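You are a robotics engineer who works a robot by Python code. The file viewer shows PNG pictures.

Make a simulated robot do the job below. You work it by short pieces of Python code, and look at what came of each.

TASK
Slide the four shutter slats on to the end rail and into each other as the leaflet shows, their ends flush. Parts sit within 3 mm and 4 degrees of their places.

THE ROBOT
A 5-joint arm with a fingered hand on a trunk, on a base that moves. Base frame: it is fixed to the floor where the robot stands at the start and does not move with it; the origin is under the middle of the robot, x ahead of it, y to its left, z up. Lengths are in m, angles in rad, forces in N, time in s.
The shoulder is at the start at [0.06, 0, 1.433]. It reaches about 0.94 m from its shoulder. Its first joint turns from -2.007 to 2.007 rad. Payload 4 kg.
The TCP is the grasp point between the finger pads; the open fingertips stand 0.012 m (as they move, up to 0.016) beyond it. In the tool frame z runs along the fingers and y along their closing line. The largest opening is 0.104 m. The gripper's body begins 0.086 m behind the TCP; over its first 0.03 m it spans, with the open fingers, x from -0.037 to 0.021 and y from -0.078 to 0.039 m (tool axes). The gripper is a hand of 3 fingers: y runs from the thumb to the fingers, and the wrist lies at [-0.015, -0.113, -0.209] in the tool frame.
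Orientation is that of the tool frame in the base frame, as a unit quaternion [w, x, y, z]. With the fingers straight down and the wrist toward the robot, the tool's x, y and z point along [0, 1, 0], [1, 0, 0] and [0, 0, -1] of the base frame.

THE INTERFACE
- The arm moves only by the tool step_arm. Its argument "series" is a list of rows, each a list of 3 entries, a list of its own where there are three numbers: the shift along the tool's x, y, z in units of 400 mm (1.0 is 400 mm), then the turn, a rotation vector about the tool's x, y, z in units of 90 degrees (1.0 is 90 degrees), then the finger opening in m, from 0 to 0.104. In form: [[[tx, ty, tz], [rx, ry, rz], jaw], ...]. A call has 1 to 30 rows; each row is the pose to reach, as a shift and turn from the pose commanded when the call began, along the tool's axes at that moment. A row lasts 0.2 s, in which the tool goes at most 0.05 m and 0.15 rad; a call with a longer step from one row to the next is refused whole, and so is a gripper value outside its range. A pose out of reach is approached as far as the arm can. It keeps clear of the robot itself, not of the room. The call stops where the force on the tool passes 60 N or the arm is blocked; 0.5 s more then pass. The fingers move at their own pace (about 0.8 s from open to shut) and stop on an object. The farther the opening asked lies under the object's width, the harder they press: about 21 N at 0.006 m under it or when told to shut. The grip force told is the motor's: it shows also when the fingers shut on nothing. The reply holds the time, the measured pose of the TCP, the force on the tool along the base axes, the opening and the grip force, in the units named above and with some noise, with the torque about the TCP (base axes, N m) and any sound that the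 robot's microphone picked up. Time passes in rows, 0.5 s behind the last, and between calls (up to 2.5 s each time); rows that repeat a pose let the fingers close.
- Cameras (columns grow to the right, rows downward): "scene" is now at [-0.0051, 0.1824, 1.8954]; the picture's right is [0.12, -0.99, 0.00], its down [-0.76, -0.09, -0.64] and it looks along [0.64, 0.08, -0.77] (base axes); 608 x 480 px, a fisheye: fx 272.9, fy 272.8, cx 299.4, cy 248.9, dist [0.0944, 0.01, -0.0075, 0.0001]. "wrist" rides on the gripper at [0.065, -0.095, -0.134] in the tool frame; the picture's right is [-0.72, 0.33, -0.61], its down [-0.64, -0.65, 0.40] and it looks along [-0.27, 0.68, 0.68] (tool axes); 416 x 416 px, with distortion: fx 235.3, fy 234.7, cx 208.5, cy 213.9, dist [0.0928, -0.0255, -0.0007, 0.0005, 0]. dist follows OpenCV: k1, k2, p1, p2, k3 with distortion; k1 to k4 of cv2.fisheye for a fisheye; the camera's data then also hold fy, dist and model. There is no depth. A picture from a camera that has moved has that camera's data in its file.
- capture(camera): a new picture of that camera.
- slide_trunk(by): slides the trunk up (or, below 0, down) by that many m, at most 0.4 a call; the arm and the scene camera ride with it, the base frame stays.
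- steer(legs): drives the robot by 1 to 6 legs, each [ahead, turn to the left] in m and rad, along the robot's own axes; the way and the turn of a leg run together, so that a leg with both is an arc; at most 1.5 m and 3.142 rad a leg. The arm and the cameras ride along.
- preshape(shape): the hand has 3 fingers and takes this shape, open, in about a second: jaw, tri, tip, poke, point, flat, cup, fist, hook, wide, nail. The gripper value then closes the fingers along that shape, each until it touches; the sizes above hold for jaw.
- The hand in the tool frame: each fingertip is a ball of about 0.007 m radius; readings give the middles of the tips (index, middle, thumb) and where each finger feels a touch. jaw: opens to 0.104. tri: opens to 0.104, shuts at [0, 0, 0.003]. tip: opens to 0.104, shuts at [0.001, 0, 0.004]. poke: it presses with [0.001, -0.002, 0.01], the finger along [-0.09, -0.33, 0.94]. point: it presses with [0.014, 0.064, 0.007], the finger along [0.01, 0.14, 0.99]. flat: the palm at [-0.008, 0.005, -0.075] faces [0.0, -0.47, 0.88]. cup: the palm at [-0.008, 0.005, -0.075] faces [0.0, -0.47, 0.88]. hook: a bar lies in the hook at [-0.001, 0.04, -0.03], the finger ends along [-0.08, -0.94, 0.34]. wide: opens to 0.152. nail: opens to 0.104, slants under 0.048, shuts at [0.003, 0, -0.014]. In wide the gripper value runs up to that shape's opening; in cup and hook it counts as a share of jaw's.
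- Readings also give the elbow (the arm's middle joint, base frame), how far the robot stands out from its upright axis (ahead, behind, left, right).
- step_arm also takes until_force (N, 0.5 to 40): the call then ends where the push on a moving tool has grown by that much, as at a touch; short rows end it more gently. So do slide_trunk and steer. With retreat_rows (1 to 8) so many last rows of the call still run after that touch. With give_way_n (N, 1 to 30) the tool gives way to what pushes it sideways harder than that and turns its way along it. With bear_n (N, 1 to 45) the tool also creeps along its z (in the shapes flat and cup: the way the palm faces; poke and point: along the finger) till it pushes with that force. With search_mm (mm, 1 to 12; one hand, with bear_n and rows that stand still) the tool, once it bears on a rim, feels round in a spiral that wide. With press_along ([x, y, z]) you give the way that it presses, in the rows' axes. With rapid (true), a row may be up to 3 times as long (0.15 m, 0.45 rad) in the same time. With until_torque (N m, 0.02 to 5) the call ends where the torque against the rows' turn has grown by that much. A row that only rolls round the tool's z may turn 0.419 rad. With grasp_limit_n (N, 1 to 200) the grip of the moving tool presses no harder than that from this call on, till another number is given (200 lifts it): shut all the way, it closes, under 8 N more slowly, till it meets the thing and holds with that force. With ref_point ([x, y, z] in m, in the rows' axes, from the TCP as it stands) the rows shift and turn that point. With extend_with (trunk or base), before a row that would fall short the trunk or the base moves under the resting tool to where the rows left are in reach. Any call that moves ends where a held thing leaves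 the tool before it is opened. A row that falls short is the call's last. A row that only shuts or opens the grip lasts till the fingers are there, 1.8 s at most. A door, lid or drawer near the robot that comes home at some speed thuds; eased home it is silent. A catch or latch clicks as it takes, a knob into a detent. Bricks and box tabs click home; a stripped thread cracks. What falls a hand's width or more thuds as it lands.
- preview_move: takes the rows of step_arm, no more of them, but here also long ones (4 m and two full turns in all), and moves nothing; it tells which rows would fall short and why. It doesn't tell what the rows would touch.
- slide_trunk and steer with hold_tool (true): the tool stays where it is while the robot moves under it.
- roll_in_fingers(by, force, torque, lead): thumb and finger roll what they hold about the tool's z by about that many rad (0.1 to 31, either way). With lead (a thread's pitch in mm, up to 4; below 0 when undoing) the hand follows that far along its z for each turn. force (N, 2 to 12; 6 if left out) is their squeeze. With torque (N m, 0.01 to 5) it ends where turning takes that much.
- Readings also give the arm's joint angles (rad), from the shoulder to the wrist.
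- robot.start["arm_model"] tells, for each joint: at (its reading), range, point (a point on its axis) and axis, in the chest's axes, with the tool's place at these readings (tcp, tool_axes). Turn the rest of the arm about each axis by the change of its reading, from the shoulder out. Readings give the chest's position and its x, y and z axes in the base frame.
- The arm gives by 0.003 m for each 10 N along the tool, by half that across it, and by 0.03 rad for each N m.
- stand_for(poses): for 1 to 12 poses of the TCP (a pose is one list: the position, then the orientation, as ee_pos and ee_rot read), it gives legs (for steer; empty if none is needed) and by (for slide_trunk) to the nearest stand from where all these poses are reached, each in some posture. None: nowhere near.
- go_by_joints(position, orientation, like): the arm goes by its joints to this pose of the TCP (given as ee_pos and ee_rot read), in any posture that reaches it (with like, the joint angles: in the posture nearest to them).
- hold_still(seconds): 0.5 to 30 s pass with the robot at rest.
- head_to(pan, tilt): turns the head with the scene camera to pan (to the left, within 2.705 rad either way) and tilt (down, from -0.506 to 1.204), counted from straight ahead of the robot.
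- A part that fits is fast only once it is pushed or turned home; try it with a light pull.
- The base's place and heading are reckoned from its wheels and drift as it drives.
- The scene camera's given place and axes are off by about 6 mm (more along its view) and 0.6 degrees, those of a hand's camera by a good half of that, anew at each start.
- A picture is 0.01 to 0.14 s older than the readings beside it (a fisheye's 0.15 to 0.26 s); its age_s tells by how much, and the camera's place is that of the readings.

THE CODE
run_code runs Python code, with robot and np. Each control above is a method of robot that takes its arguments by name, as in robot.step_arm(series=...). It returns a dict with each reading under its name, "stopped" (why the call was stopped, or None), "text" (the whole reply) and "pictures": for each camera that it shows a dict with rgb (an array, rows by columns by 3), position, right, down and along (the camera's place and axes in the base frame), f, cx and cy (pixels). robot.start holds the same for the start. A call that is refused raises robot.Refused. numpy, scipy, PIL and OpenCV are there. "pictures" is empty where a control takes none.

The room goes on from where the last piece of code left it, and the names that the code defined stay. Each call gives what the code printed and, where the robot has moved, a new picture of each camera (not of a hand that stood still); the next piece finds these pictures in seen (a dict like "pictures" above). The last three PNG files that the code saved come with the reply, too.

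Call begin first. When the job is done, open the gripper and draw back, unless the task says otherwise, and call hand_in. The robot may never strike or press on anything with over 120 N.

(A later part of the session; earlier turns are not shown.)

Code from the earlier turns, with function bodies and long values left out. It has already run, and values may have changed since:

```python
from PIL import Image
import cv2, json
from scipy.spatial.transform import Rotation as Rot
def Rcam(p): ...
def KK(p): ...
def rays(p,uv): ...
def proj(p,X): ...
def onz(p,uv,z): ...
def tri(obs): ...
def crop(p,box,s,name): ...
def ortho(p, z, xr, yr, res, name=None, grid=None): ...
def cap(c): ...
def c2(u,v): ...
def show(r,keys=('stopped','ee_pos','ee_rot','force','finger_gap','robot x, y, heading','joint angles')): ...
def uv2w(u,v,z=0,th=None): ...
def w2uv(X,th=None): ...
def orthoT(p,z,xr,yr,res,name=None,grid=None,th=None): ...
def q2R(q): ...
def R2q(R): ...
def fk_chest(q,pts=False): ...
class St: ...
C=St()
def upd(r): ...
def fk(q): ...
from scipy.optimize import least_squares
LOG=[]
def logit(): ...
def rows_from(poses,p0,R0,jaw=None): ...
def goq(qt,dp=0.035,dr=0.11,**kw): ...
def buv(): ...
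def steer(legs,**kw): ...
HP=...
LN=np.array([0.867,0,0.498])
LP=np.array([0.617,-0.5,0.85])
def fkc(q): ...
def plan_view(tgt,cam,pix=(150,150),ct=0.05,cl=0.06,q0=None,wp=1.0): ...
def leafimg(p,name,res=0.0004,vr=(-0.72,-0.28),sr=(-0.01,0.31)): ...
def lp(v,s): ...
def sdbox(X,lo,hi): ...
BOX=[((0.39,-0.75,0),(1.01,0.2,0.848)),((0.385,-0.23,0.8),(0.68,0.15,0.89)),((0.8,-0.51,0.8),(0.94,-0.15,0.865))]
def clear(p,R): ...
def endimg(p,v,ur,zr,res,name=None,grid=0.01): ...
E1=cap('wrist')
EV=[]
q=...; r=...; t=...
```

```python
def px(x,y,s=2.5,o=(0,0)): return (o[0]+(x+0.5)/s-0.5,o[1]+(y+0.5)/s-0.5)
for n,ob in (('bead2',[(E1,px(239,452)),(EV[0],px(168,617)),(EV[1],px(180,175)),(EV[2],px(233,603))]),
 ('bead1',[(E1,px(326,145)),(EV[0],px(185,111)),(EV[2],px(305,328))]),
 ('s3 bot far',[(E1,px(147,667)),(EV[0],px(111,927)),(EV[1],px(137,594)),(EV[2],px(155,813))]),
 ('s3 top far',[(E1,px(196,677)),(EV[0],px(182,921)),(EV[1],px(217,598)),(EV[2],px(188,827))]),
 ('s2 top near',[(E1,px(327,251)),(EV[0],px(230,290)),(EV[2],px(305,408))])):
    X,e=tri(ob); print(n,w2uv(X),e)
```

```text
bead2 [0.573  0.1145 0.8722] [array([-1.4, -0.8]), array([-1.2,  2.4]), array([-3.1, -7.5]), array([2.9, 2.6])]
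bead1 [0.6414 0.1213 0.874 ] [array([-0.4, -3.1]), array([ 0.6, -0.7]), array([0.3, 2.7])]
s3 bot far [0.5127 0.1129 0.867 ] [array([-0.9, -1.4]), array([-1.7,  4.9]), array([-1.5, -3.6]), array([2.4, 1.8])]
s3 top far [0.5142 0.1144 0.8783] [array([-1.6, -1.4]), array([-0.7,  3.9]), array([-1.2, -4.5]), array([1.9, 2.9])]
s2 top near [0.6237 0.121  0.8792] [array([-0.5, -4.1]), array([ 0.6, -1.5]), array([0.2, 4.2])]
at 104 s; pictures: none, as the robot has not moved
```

```python
for i in range(5):
    r=robot.capture(camera='wrist'); p=r['pictures']['wrist']; print(p['position'],p['along'],r.get('ee_pos'),r.get('ee_rot'),r.get('joint angles'))
o1=endimg(EV[0],0.117,(0.55,0.66),(0.858,0.89),0.00008); o2=endimg(EV[1],0.117,(0.49,0.60),(0.858,0.89),0.00008)
Image.fromarray(np.vstack([o1[:,:1375],o2[:,:1375]])).save('a.png')
```

```text
[0.5018 0.4504 0.9639] [ 0.2398 -0.9443 -0.2255] None None None
[0.5018 0.4504 0.9639] [ 0.2398 -0.9443 -0.2255] None None None
[0.5018 0.4504 0.9639] [ 0.2398 -0.9443 -0.2255] None None None
[0.5018 0.4504 0.9639] [ 0.2398 -0.9443 -0.2255] None None None
[0.5018 0.4504 0.9639] [ 0.2398 -0.9443 -0.2255] None None None
at 104 s; pictures: a.png
```

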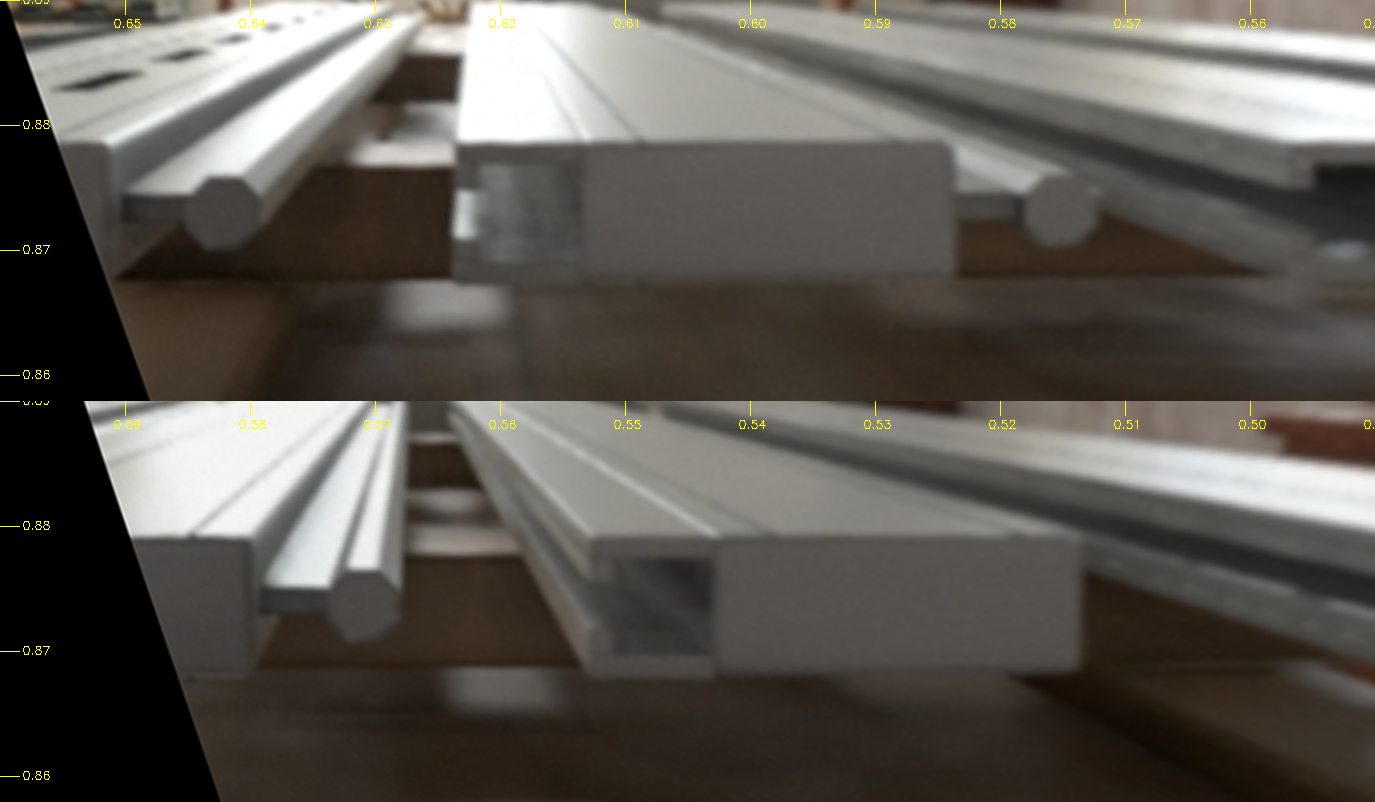

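```python
goq([-0.3,1.15,2.1,-1.2,-0.5])
steer([[0.2,0]])
t=np.array([0.905,-0.165,0.853]); RV=[]
for dc,pix in (([0.02,0.10,0.045],(75,190)),([-0.02,0.10,0.09],(100,190))):
    q,mc=plan_view(t,t+dc,pix=pix,ct=0.018,cl=0.04)
    if mc>0.012:
        r=goq(q); robot.hold_still(seconds=0.5); RV.append(cap('wrist'))
def overlay(p,pts,name,s=2.5,box=(0,0,416,416),rad=None,lines=()):
    im=np.array(Image.fromarray(p['rgb']).crop(box).resize((int((box[2]-box[0])*s),int((box[3]-box[1])*s)),Image.BICUBIC))
    f=lambda uv:((uv-np.array(box[:2])+0.5)*s-0.5)
    for X in pts:
        uv=proj(p,X)[0]
        if np.isnan(uv).any(): continue
        rr=2 if rad is None else rad/np.linalg.norm(X-p['position'])*p['f']*s
        cv2.circle(im,tuple(int(round(a*16)) for a in f(uv)),int(rr*16),(255,0,0),1,cv2.LINE_AA,4)
    for A,B in lines:
        uv=proj(p,np.linspace(A,B,30)); uv=f(uv[~np.isnan(uv).any(1)])
        cv2.polylines(im,[(uv*16).round().astype(np.int32)],False,(0,255,0),1,cv2.LINE_AA,4)
    Image.fromarray(im).save(name)
def tips(): return C.p+np.array(C.r['fingertips'])@C.R.T
upd(robot.hold_still(seconds=0.5))
crop(RV[0],(0,0,416,416),2.5,'a.png'); overlay(RV[-1],tips(),'b.png',rad=0.007)
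```

```text
steer None [ 0.7041  0.5666 -1.564 ]
q [-0.355   2.1291  0.2161 -0.5349 -1.5339] cam [ 0.8945 -0.0593  0.9037] pix [ 45. 213.] dist 0.118 pathclear 0.025
q [-0.3322  2.0413  0.2185 -0.0964 -1.5505] cam [ 0.8815 -0.0655  0.9432] pix [ 96. 193.] dist 0.136 pathclear 0.018
at 114 s; pictures: scene, wrist, a.png, b.png
```

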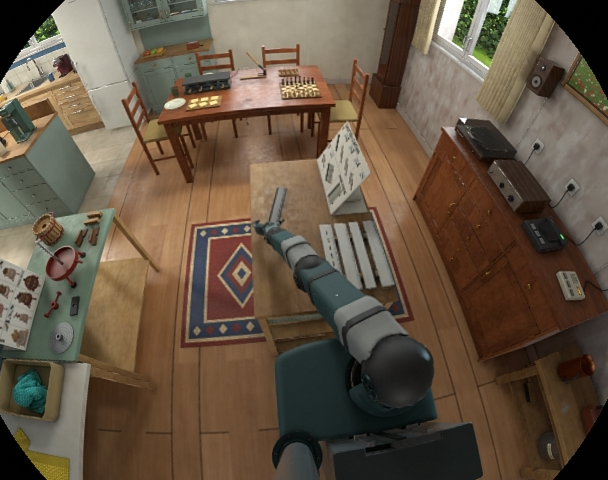

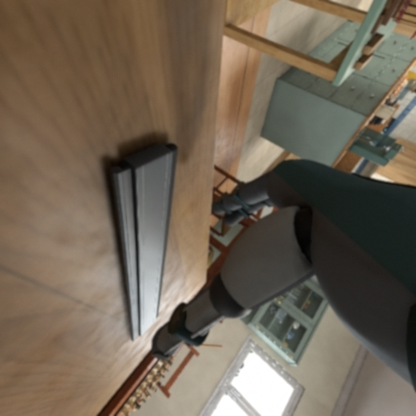

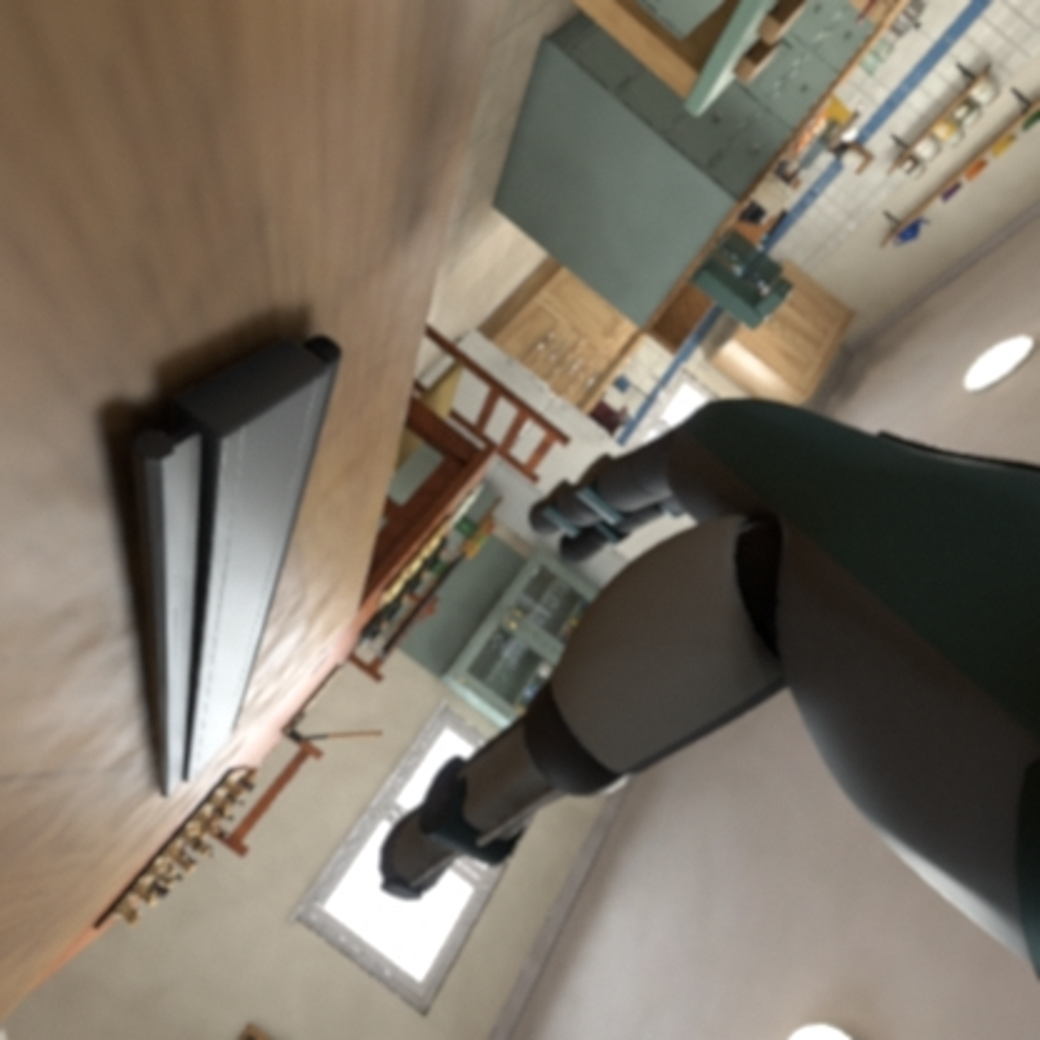

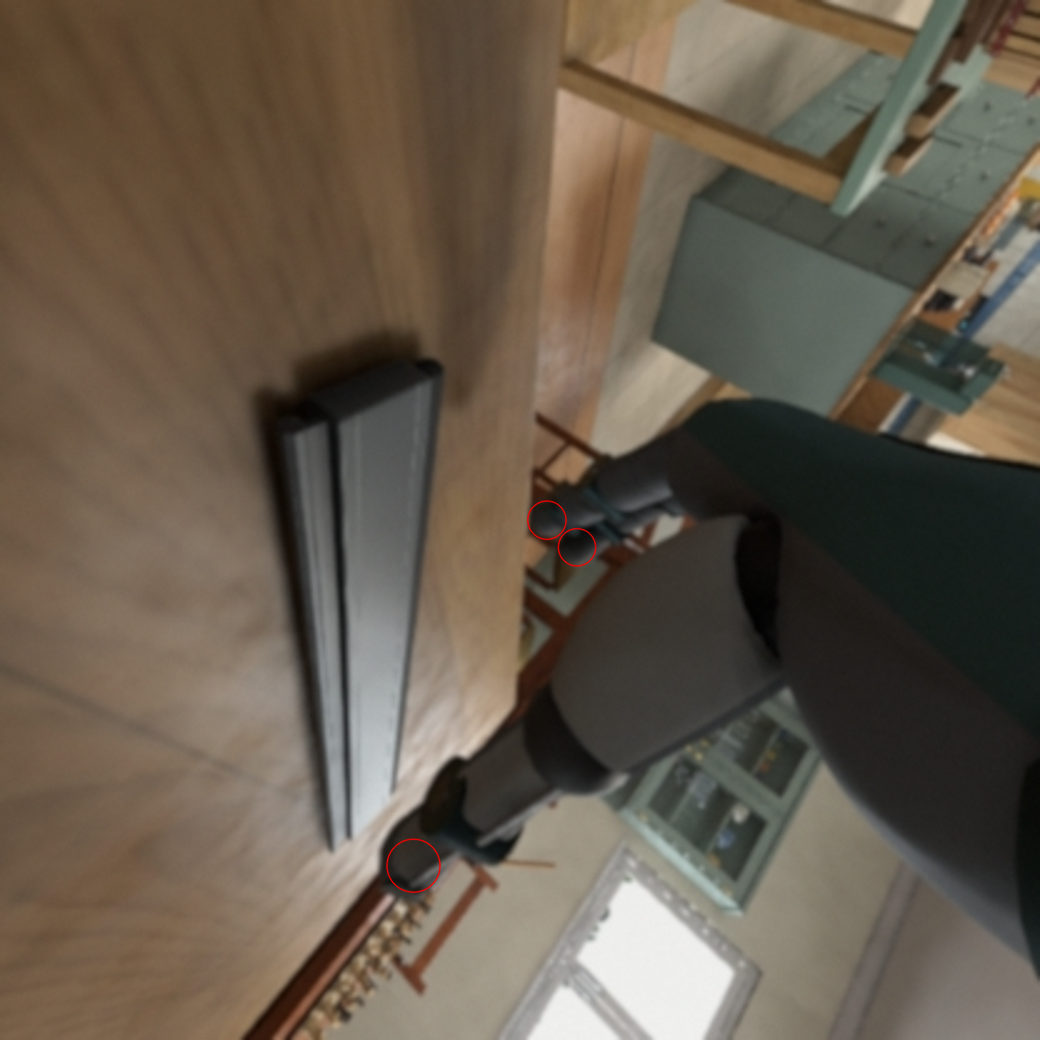

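```python
def wrap(a): return (a+np.pi)%(2*np.pi)-np.pi
def face(h,tol=0.006):
    for i in range(3):
        d=wrap(h-buv()[2])
        if abs(d)<tol: break
        steer([[0,d]])
def driveto(u,v,back=False):
    b=buv(); h=np.arctan2(v-b[1],u-b[0]); face(wrap(h+np.pi) if back else h,0.012)
    b=buv(); d=(u-b[0])*np.cos(b[2])+(v-b[1])*np.sin(b[2]); steer([[d,0]])
q=C.q.copy(); q[1]-=0.25; goq(q)
goq([0.0,1.15,2.3,-1.4,0.0]); print(w2uv(C.p))
steer([[-0.2,0]])
goq([0.9,1.15,2.3,-1.4,0.0])
driveto(1.39,0.76)
face(-np.pi/2)
upd(robot.head_to(pan=0.0,tilt=1.0)); robot.hold_still(seconds=0.5)
S5=cap('scene'); orthoT(S5,0.848,(0.2,2.3),(-1.3,1.3),0.003,'a.png',0.2)
```

```text
[0.7264 0.0612 1.0453]
steer None [ 0.7057  0.7674 -1.569 ]
steer None [0.7073 0.7643 0.005 ]
steer None [ 0.7032  0.7634 -0.011 ]
steer None [ 1.38    0.7646 -0.003 ]
steer None [ 1.38    0.7588 -1.589 ]
steer None [ 1.3801  0.764  -1.573 ]
at 140 s; pictures: scene, wrist, a.png
```

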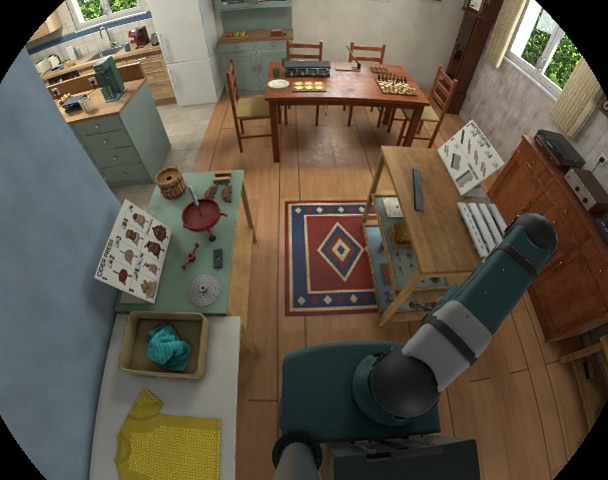

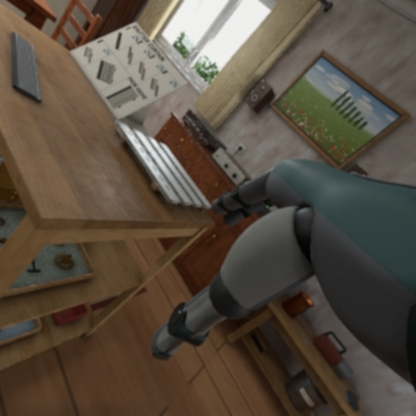

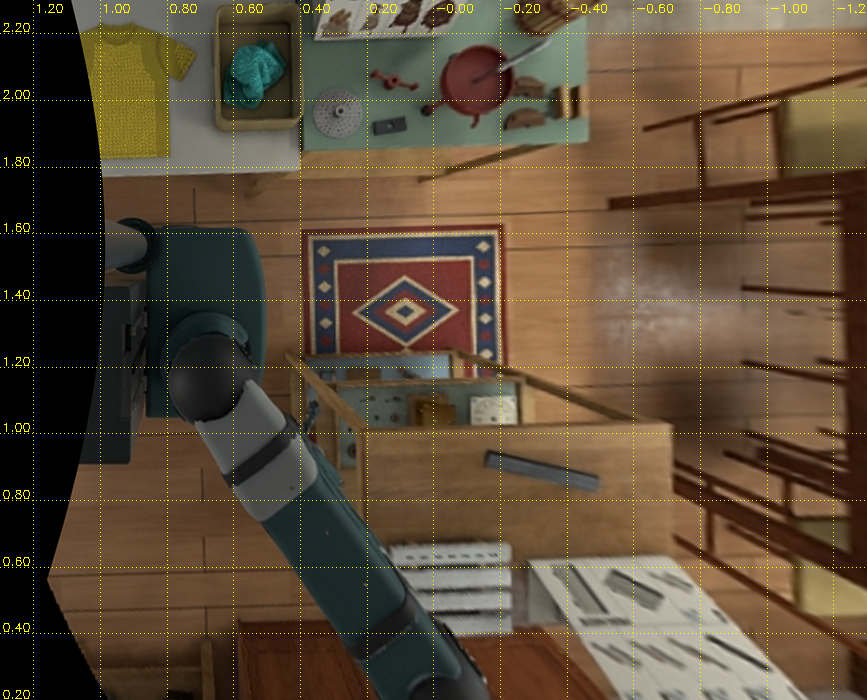

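```python
goq([0.3,1.1,2.3,-1.4,0.0])
driveto(1.42,-0.015)
face(np.pi+0.02,0.01)
goq([0.7,1.1,2.3,-1.4,0.0])
upd(robot.head_to(pan=0.0,tilt=1.1)); robot.hold_still(seconds=0.5)
S6=cap('scene'); orthoT(S6,0.848,(0.3,1.3),(-0.8,0.4),0.001,'a.png',0.1);orthoT(S6,0.879,(0.35,0.75),(-0.3,0.25),0.0005,'b.png',0.05)
```

```text
steer None [ 1.3835  0.7619 -1.519 ]
steer None [ 1.4194 -0.0036 -1.521 ]
steer None [ 1.4171 -0.0074  3.1342]
steer None [ 1.4189 -0.0017 -3.126 ]
at 157 s; pictures: scene, wrist, a.png, b.png
```

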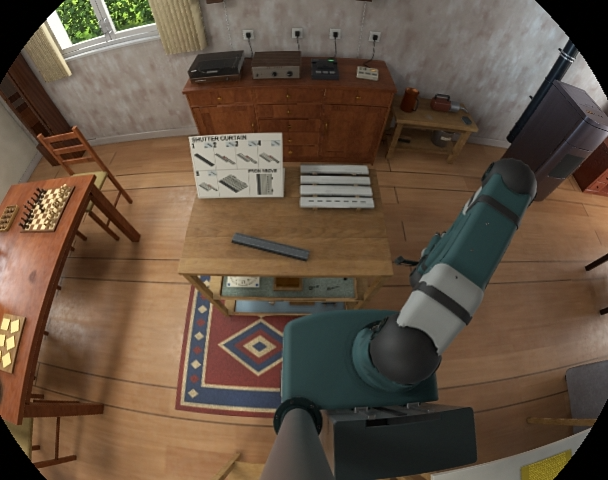

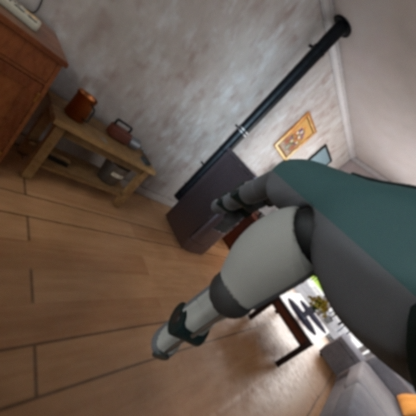

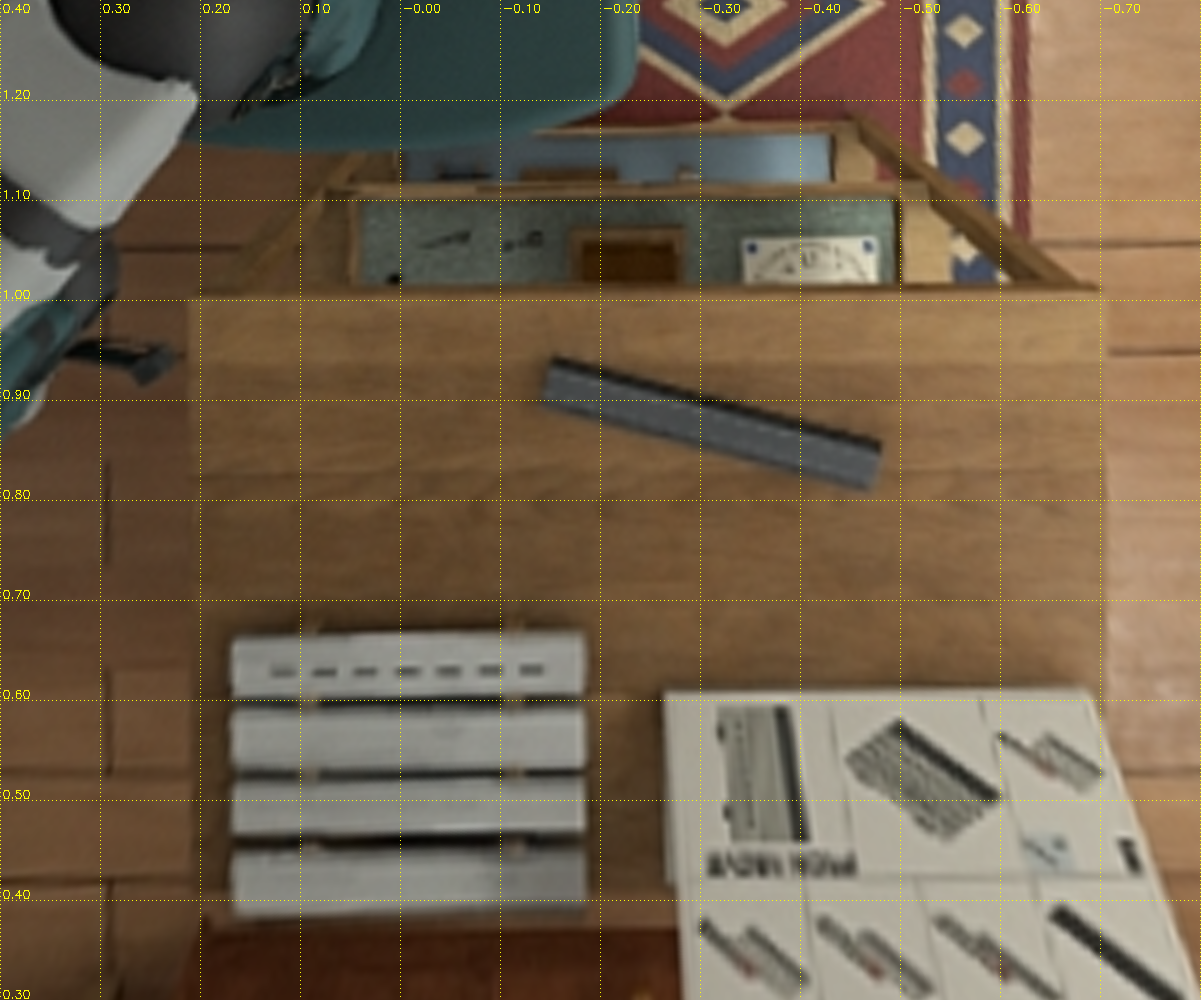

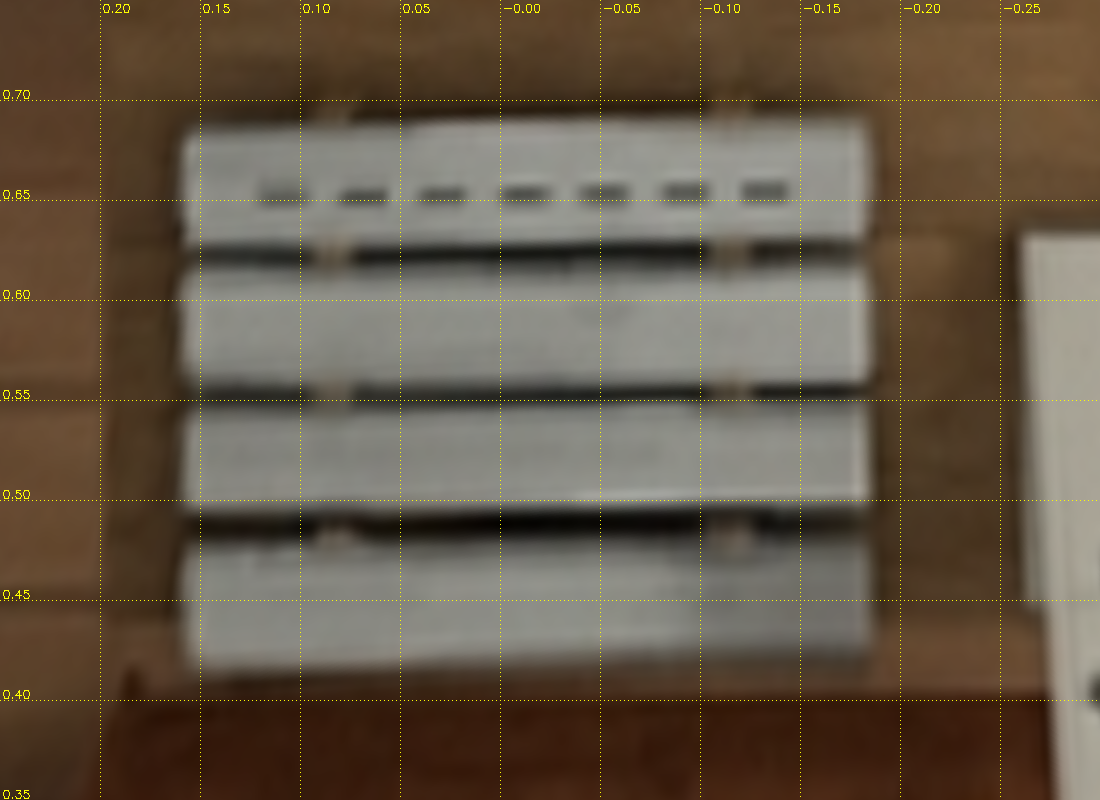

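```python
steer([[0.10,0]]); logit()
def fkm(q,cp,cR,th):
    p,R=fk_chest(q+np.r_[th[3:8]]); return cp+cR@(p+th[:3]),cR@R
def res(th):
    o=[]
    for q,cp,cR,p,R,b,e in LOG:
        pp,RR=fkm(q,cp,cR,th); o+=list(pp-p)+list(0.2*Rot.from_matrix(RR@R.T).as_rotvec())
    return np.r_[o,0.01*th]
o=least_squares(res,np.zeros(8)); print(o.x); rr=res(o.x)[:-8].reshape(-1,6)
for L,r_ in zip(LOG,rr): print(L[0],(L[2].T@r_[:3]*1000).round(1),(L[2].T@r_[3:]/0.2*1000).round(0), (Rot.from_euler('z',-L[5][2]).apply(L[1]-np.r_[L[5][:2],0])))
```

```text
steer None [ 1.3222 -0.0056 -3.129 ]
[-0.0133 -0.0002  0.0054  0.0004 -0.0044  0.004  -0.0087 -0.0026]
[ 0.298  1.197  2.304 -1.497  0.002] [-0.5  0.5 -0.7] [-5.  6.  2.] [-0.0036 -0.0002  1.4324]
[-1.047  1.204  2.295 -1.496 -0.003] [-0.4  2.   3. ] [7. 7. 0.] [-0.0034 -0.0002  1.4324]
[-1.859  1.681  0.885 -0.347  1.885] [-1.2 -0.2  8.4] [ 6. 15. -0.] [-0.0034 -0.0024  1.4377]
[-1.576  1.557  0.771  0.136  0.63 ] [-0.1  1.2  7.9] [12. 12. -1.] [-0.0033 -0.0022  1.4377]
[-1.445  1.323  1.51  -0.087 -0.984] [0.1 1.1 2.2] [ 9. 11.  2.] [-0.0031 -0.0023  1.4377]
[-1.201  1.101  2.203 -1.309  0.   ] [-0.1 -0.5  3.7] [8. 8. 0.] [-0.0031 -0.0021  1.4377]
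[ 0.002  1.091  2.204 -1.295 -0.005] [ 0.2 -0.7 -2.1] [-2.  5.  1.] [-0.0016 -0.0024  1.4321]
[ 0.23   1.695  1.388 -1.422 -1.211] [-0.6  0.3 -2.2] [-4.  4.  2.] [-0.0028 -0.0003  1.4327]
[ 0.223  1.815  1.124 -1.391 -0.979] [-0.5 -0.  -2.4] [-4.  3.  1.] [-0.0028 -0.0002  1.4327]
[ 0.323  1.829  1.059 -1.332 -0.983] [-0.8 -0.3 -2.1] [-7.  3.  1.] [-0.0027 -0.0001  1.4327]
[ 0.168  1.522  1.4   -0.817 -1.23 ] [-0.1  0.  -2.7] [-5.  6.  1.] [-0.0028 -0.0002  1.4327]
[-0.302  1.148  2.1   -1.197 -0.503] [ 1.2  0.6 -1.1] [ 0.  4. -1.] [-0.0029 -0.0002  1.4327]
[-0.356  2.11   0.255 -0.555 -1.534] [ 0.4 -1.1 -4.5] [-1.  4.  2.] [-0.0009  0.0026  1.4322]
[-0.332  2.002  0.293 -0.131 -1.552] [-0.6  0.4 -5.4] [1. 3. 1.] [-0.0012  0.0025  1.4323]
[-0.332  1.77   0.255 -0.106 -1.55 ] [ 1.6  0.3 -6.2] [-1.  6. -2.] [-0.001   0.0024  1.4322]
[ 0.     1.161  2.292 -1.407  0.002] [ 0.9 -1.  -0.7] [-2.  2.  0.] [-0.0009  0.0025  1.4323]
[ 0.899  1.147  2.3   -1.396  0.003] [ 0.3 -0.7  2. ] [-11.  10.   1.] [ 0.0026 -0.0007  1.4329]
[ 0.302  1.101  2.3   -1.398  0.003] [-0.  -0.7 -0.3] [-4.  5.  2.] [0.0003 0.0014 1.4328]
[ 0.695  1.101  2.302 -1.401  0.   ] [-0.5 -0.8  2.3] [-9.  6.  2.] [-0.0036 -0.0032  1.4383]
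[ 0.695  1.103  2.302 -1.401  0.002] [ 0.8 -0.5  0.9] [-7.  6.  1.] [ 0.0014 -0.0042  1.4379]
at 159 s; pictures: scene, wrist
```

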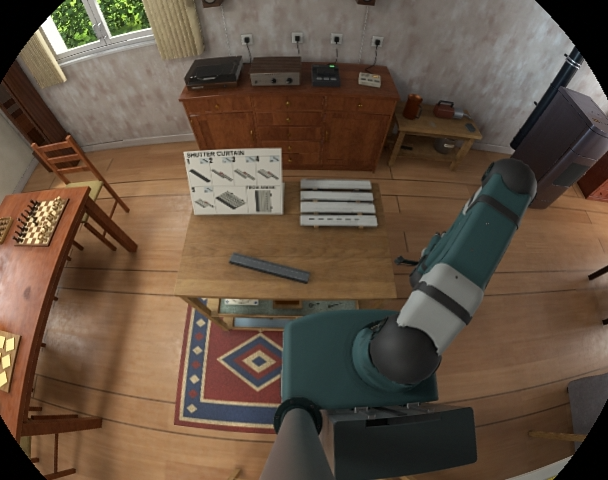

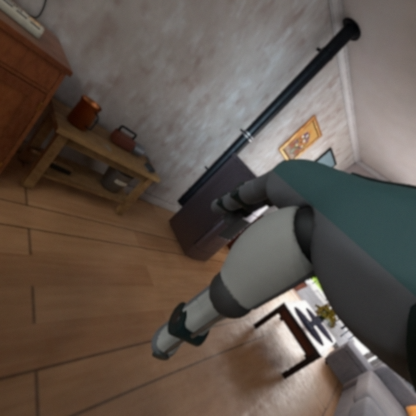

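```python
def fkm(q,cp,cR,th):
    p,R=fk_chest(q+np.r_[th[3:8]]); Q=Rot.from_rotvec([th[8],th[9],0]).as_matrix(); return cp+cR@(Q@p+th[:3]),cR@Q@R
def res(th):
    o=[]
    for q,cp,cR,p,R,b,e in LOG:
        pp,RR=fkm(q,cp,cR,th); o+=list(pp-p)+list(0.2*Rot.from_matrix(RR@R.T).as_rotvec())
    return np.r_[o,0.01*th]
o=least_squares(res,np.zeros(10)); print(o.x); rr=res(o.x)[:-10].reshape(-1,6)
for L,r_ in zip(LOG,rr): print(L[0],(L[2].T@r_[:3]*1000).round(1),(L[2].T@r_[3:]/0.2*1000).round(0),L[1][2])
THM=o.x.copy()
def fk(q): return fkm(np.array(q,float),C.cp,C.cR,THM)
TH=0.380; print(buv())
S7=seen['scene']; orthoT(S7,0.848,(0.3,1.15),(-0.8,0.4),0.001,'a.png',0.1)
```

```text
[-0.0187 -0.0001  0.0018  0.0003  0.0001 -0.0016  0.0019 -0.0004  0.0001 -0.0137]
[ 0.298  1.197  2.304 -1.497  0.002] [-0.9  0.9 -0.9] [0. 1. 1.] 1.4324
[-1.047  1.204  2.295 -1.496 -0.003] [-0.8  1.9 -0.1] [-0. -0. -0.] 1.4324
[-1.859  1.681  0.885 -0.347  1.885] [ 0.2 -1.1 -0.5] [-3.  0. -2.] 1.4377
[-1.576  1.557  0.771  0.136  0.63 ] [ 0.5 -0.3  2.6] [ 2. -1. -2.] 1.4377
[-1.445  1.323  1.51  -0.087 -0.984] [ 1.4 -0.3 -1. ] [ 0. -0.  0.] 1.4377
[-1.201  1.101  2.203 -1.309  0.   ] [-0.7 -0.5  0.2] [ 0. -1. -0.] 1.4377
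[ 0.002  1.091  2.204 -1.295 -0.005] [-0.4 -0.4 -1. ] [ 0.  1. -0.] 1.4321
[ 0.23   1.695  1.388 -1.422 -1.211] [ 0.3  0.7 -0.2] [ 1. -1.  2.] 1.4327
[ 0.223  1.815  1.124 -1.391 -0.979] [0.5 0.4 0.3] [ 0. -2.  2.] 1.4327
[ 0.323  1.829  1.059 -1.332 -0.983] [0.2 0.1 0.5] [-2. -3.  1.] 1.4327
[ 0.168  1.522  1.4   -0.817 -1.23 ] [0.4 0.5 0.1] [-1.  1. -0.] 1.4327
[-0.302  1.148  2.1   -1.197 -0.503] [ 0.7  0.8 -0.1] [-0.  0. -1.] 1.4327
[-0.356  2.11   0.255 -0.555 -1.534] [ 0.7 -1.3  0. ] [-2. -1.  1.] 1.4322
[-0.332  2.002  0.293 -0.131 -1.552] [-0.6  0.  -0.6] [-0. -1.  0.] 1.4323
[-0.332  1.77   0.255 -0.106 -1.55 ] [-0.5  0.2 -0.3] [-2.  2. -3.] 1.4322
[ 0.     1.161  2.292 -1.407  0.002] [ 0.4 -0.7 -0.4] [-0. -2. -1.] 1.4323
[ 0.899  1.147  2.3   -1.396  0.003] [ 0.  -0.1  0. ] [-2.  0.  1.] 1.4329
[ 0.302  1.101  2.3   -1.398  0.003] [-0.7 -0.3 -0.1] [ 1. -0.  2.] 1.4328
[ 0.695  1.101  2.302 -1.401  0.   ] [-1.  -0.4  1.4] [-1. -2.  1.] 1.4383
[ 0.695  1.103  2.302 -1.401  0.002] [ 0.3 -0.1  0. ] [ 1. -2. -0.] 1.4379
[ 1.322  -0.0241  3.1402]
at 159 s; pictures: a.png
```

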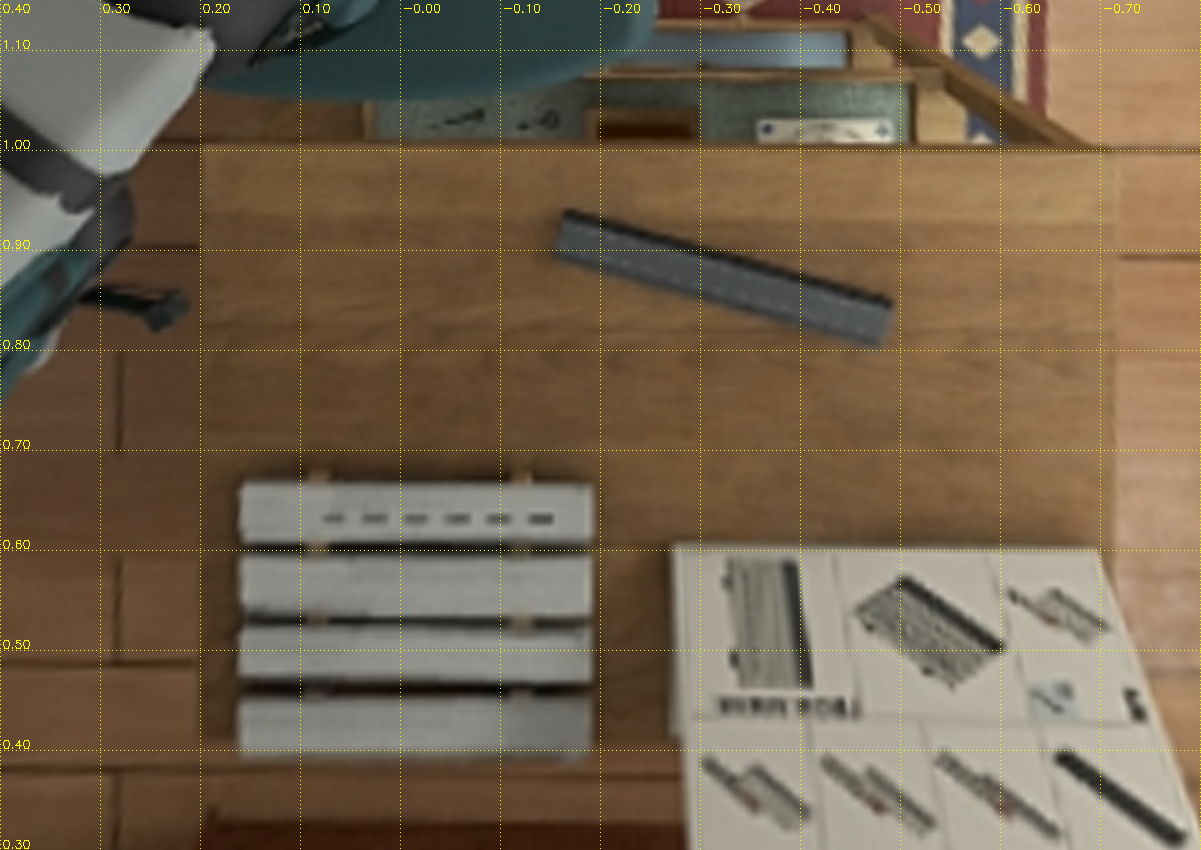

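```python
BOX[:]=[((0.39,-0.72,0),(1.005,0.2,0.848)),((0.41,-0.2,0.8),(0.70,0.16,0.885))]
Z3=np.zeros(3)
def ikd(X,tilt=0.0,tp=Z3,roll=0.0,q0=None):
    def f(x):
        p,R=fk(np.r_[x,roll]); az=C.base[2]-x[0]; rad=np.array([np.cos(az),np.sin(az),0])
        a=R@np.array([0,0.6018,0.7986]); ang=np.arctan2(a@rad,-a[2])
        return np.r_[p+R@tp-X,0.2*(ang-0.6458-tilt)]
    s=np.clip((C.q if q0 is None else q0)[:4],[-1.9,-0.3,0.3,-1.99],[1.9,2.7,2.55,1.99])
    o=least_squares(f,s,bounds=([-1.95,-0.31,0.22,-2.0],[1.95,2.7,2.56,2.0]),xtol=1e-10)
    if np.abs(o.fun).max()>0.0005: raise Exception('unreachable %s %s %s'%(w2uv(X),o.x,o.fun))
    return np.r_[o.x,roll]
def here(tp=Z3): return w2uv(C.p+C.R@tp)
def tiltnow():
    az=C.base[2]-C.q[0]; rad=np.array([np.cos(az),np.sin(az),0]); a=C.R@np.array([0,0.6018,0.7986]); return np.arctan2(a@rad,-a[2])-0.6458
def line(tgt,step=0.03,tilt=0.0,tp=Z3,hold=0,jaw=None,roll=0.0,quiet=False,**kw):
    # straight move of tool point tp to tgt (u,v,z), fingers down
    X1=uv2w(*tgt)
    for it in range(8):
        X0=C.p+C.R@tp; t0=tiltnow(); r0=C.q[4]
        n=max(1,int(np.ceil(np.linalg.norm(X1-X0)/step)),int(np.ceil(abs(tilt-t0)/0.08)),int(np.ceil(abs(roll-r0)/0.08)))
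        k=min(n,30-hold); qq=ikd(X0,t0,tp,r0); P0=fk(qq); poses=[]
        for i in range(1,k+1):
            s=i/n; qq=ikd(X0+(X1-X0)*s,t0+(tilt-t0)*s,tp,r0+(roll-r0)*s,qq); poses.append(fk(qq))
        if k==n: poses+= [poses[-1]]*hold
        if jaw is not None: C.jaw=jaw
        r=upd(robot.step_arm(series=rows_from(poses,*P0),**kw)); logit()
        if r['stopped'] or k==n: break
    if not quiet: print('at',here(tp),'tilt %.3f'%tiltnow(),'F',r['force'],r.get('mean force',''),'gap',r['finger_gap'],r['stopped'] or '')
    return r
print(C.r['text'])
goq(ikd(uv2w(0.80,-0.02,1.2)))
upd(robot.slide_trunk(by=-0.18)); print(here(),C.cp)
line([0.66,-0.02,0.97]); robot.hold_still(seconds=0.5)
W=cap('wrist'); crop(W,(0,0,416,416),2.5,'a.png'); orthoT(W,0.879,(0.40,0.75),(-0.25,0.1),0.0003,'b.png',0.02)
```

```text
time_s: 159.0
ee_pos: [0.7335, 0.577, 1.0737]
ee_rot: [-0.143, -0.57, 0.785, 0.196]
force: [0.1, -0.3, 0.9]
wrist_torque: [-0.02, 0.0, -0.03]
finger_gap: 0.1038
grasp_force: 0.1
shape: jaw
fingertips: [[0.0054, 0.0578, 0.0033], [-0.0107, 0.0587, 0.004], [-0.0001, -0.0595, 0.0014]]
joint angles: [0.695, 1.103, 0.0, 2.302, 0.0, -1.401, 0.002]
elbow: [0.8746, 0.5451, 1.5541]
trunk travel left (down, up): [-0.946, 0.044]
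robot x, y, heading: [1.2366, 0.468, -2.763]
stands out: [0.482, 0.286, 0.326, 0.342]
chest position: [1.2337, 0.4714, 1.4379]
chest axes: [[-0.9281, -0.3723, -0.0004], [0.3723, -0.9281, 0.0018], [-0.001, 0.0015, 1.0]]
head pan, tilt: [0.0, 1.098]
[ 0.8031 -0.0197  1.0213] [1.2342 0.471  1.2575]
at [ 0.6587 -0.0197  0.9697] tilt -0.002 F [-0.5, -0.5, 1.2]  gap 0.1038
at 167 s; pictures: scene, wrist, a.png, b.png
```

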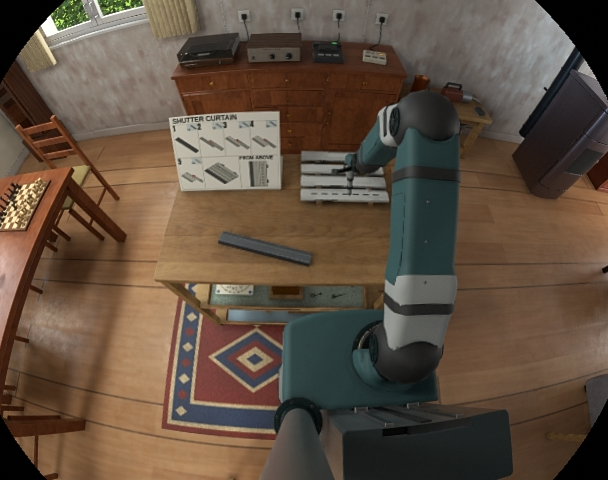

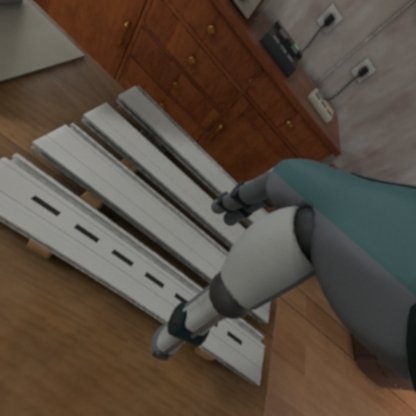

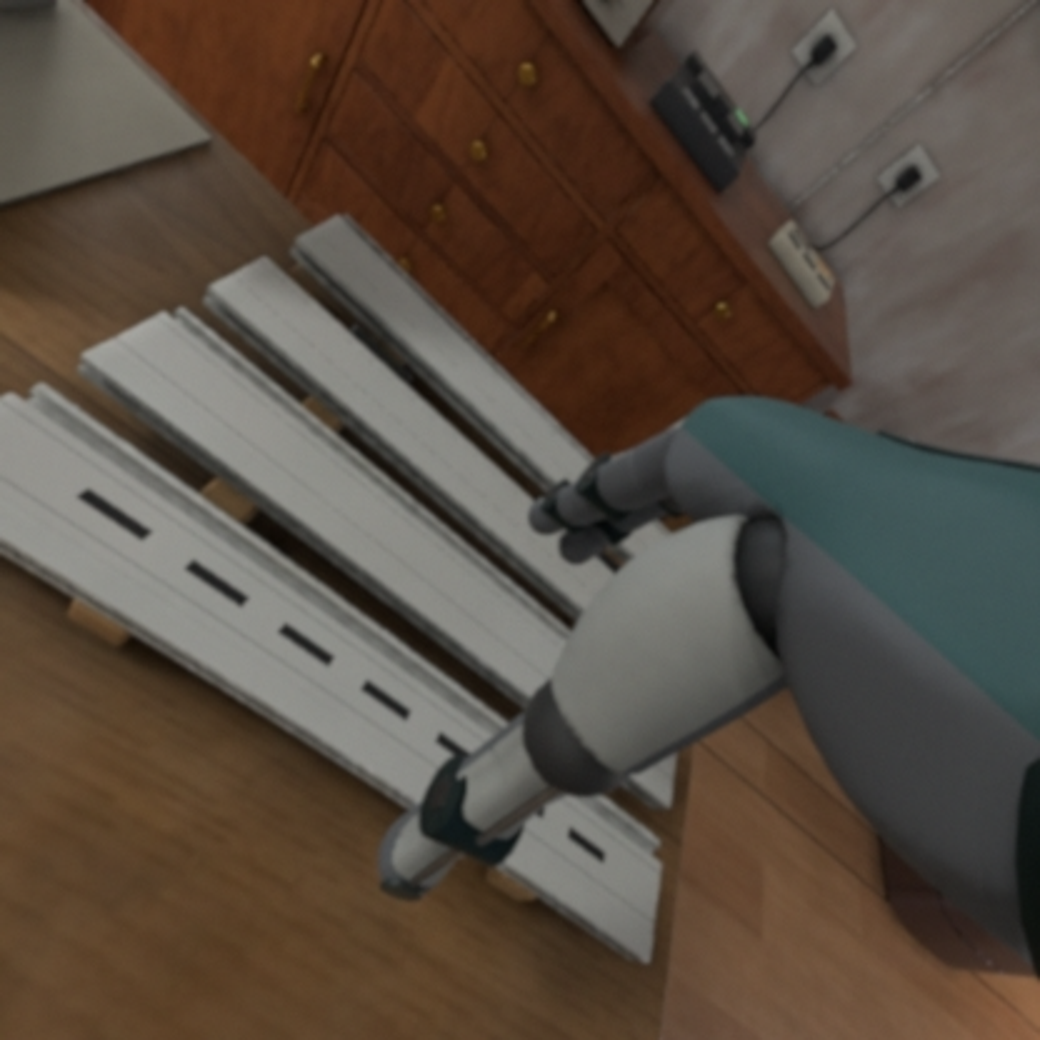

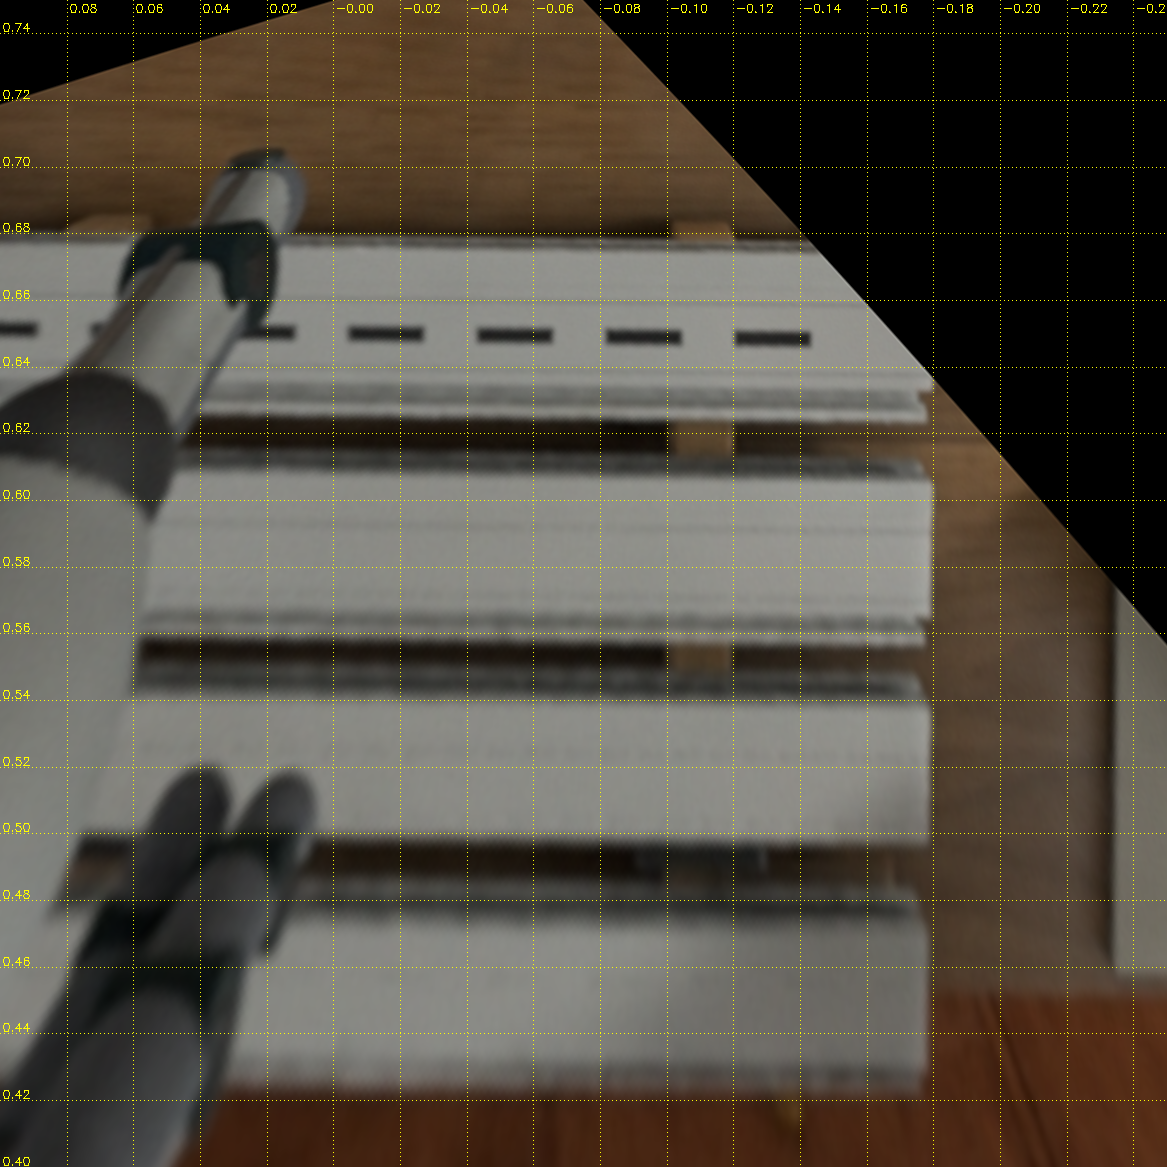

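```python
Wr0=W
line([0.78,-0.1,0.95])
r=upd(robot.preshape(shape='poke')); print(r['text']); C.jaw=0.104
line([0.78,-0.2,0.885],hold=2)
print(C.r['text'])
W=cap('wrist'); overlay(W,tips(),'a.png',rad=0.007)
```

```text
at [ 0.7815 -0.1012  0.9478] tilt 0.002 F [0.4, -0.6, -0.5]  gap 0.1038 
time_s: 170.1
ee_pos: [0.7631, 0.1961, 0.9494]
ee_rot: [0.0, 0.864, -0.504, 0.001]
force: [-0.5, -0.3, 0.4]
wrist_torque: [-0.01, -0.01, 0.03]
finger_gap: 0.0
grasp_force: 0.1
shape: poke
fingertips: [[0.0011, 0.0072, 0.0045], [-0.0092, -0.0028, -0.0438], [0.0105, 0.0018, -0.0371]]
joint angles: [-0.133, 0.705, 0.0, 2.183, 0.0, -0.393, 0.0]
elbow: [0.9671, 0.3269, 1.4872]
trunk travel left (down, up): [-0.766, 0.224]
robot x, y, heading: [1.2367, 0.468, -2.763]
stands out: [0.585, 0.286, 0.326, 0.326]
chest position: [1.2344, 0.471, 1.2575]
chest axes: [[-0.928, -0.3726, 0.0003], [0.3726, -0.928, 0.0012], [-0.0002, 0.0012, 1.0]]
head pan, tilt: [0.0, 1.098]
at [ 0.7787 -0.2002  0.8849] tilt 0.003 F [-0.7, 0.3, 0.2] [0.0, -0.59, -0.03] gap 0.0 
time_s: 171.7
ee_pos: [0.7974, 0.1029, 0.8849]
ee_rot: [0.001, 0.908, -0.418, -0.001]
force: [-0.7, 0.3, 0.2]
mean force: [0.0, -0.59, -0.03]
wrist_torque: [-0.01, -0.02, 0.05]
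finger_gap: 0.0
grasp_force: 0.1
shape: poke
fingertips: [[0.0021, -0.0001, 0.0033], [-0.0084, -0.0041, -0.0463], [0.006, -0.003, -0.0413]]
joint angles: [-0.326, 0.922, 0.0, 2.019, 0.0, -0.449, 0.0]
elbow: [0.958, 0.2572, 1.4244]
joints allow a turn about the tool's z of: [0.0, 0.0]
trunk travel left (down, up): [-0.766, 0.224]
robot x, y, heading: [1.2367, 0.468, -2.763]
stands out: [0.589, 0.286, 0.326, 0.326]
chest position: [1.2345, 0.4705, 1.2575]
chest axes: [[-0.928, -0.3726, 0.0002], [0.3726, -0.928, 0.0009], [-0.0002, 0.0009, 1.0]]
head pan, tilt: [0.0, 1.098]
at 172 s; pictures: scene, wrist, a.png
```

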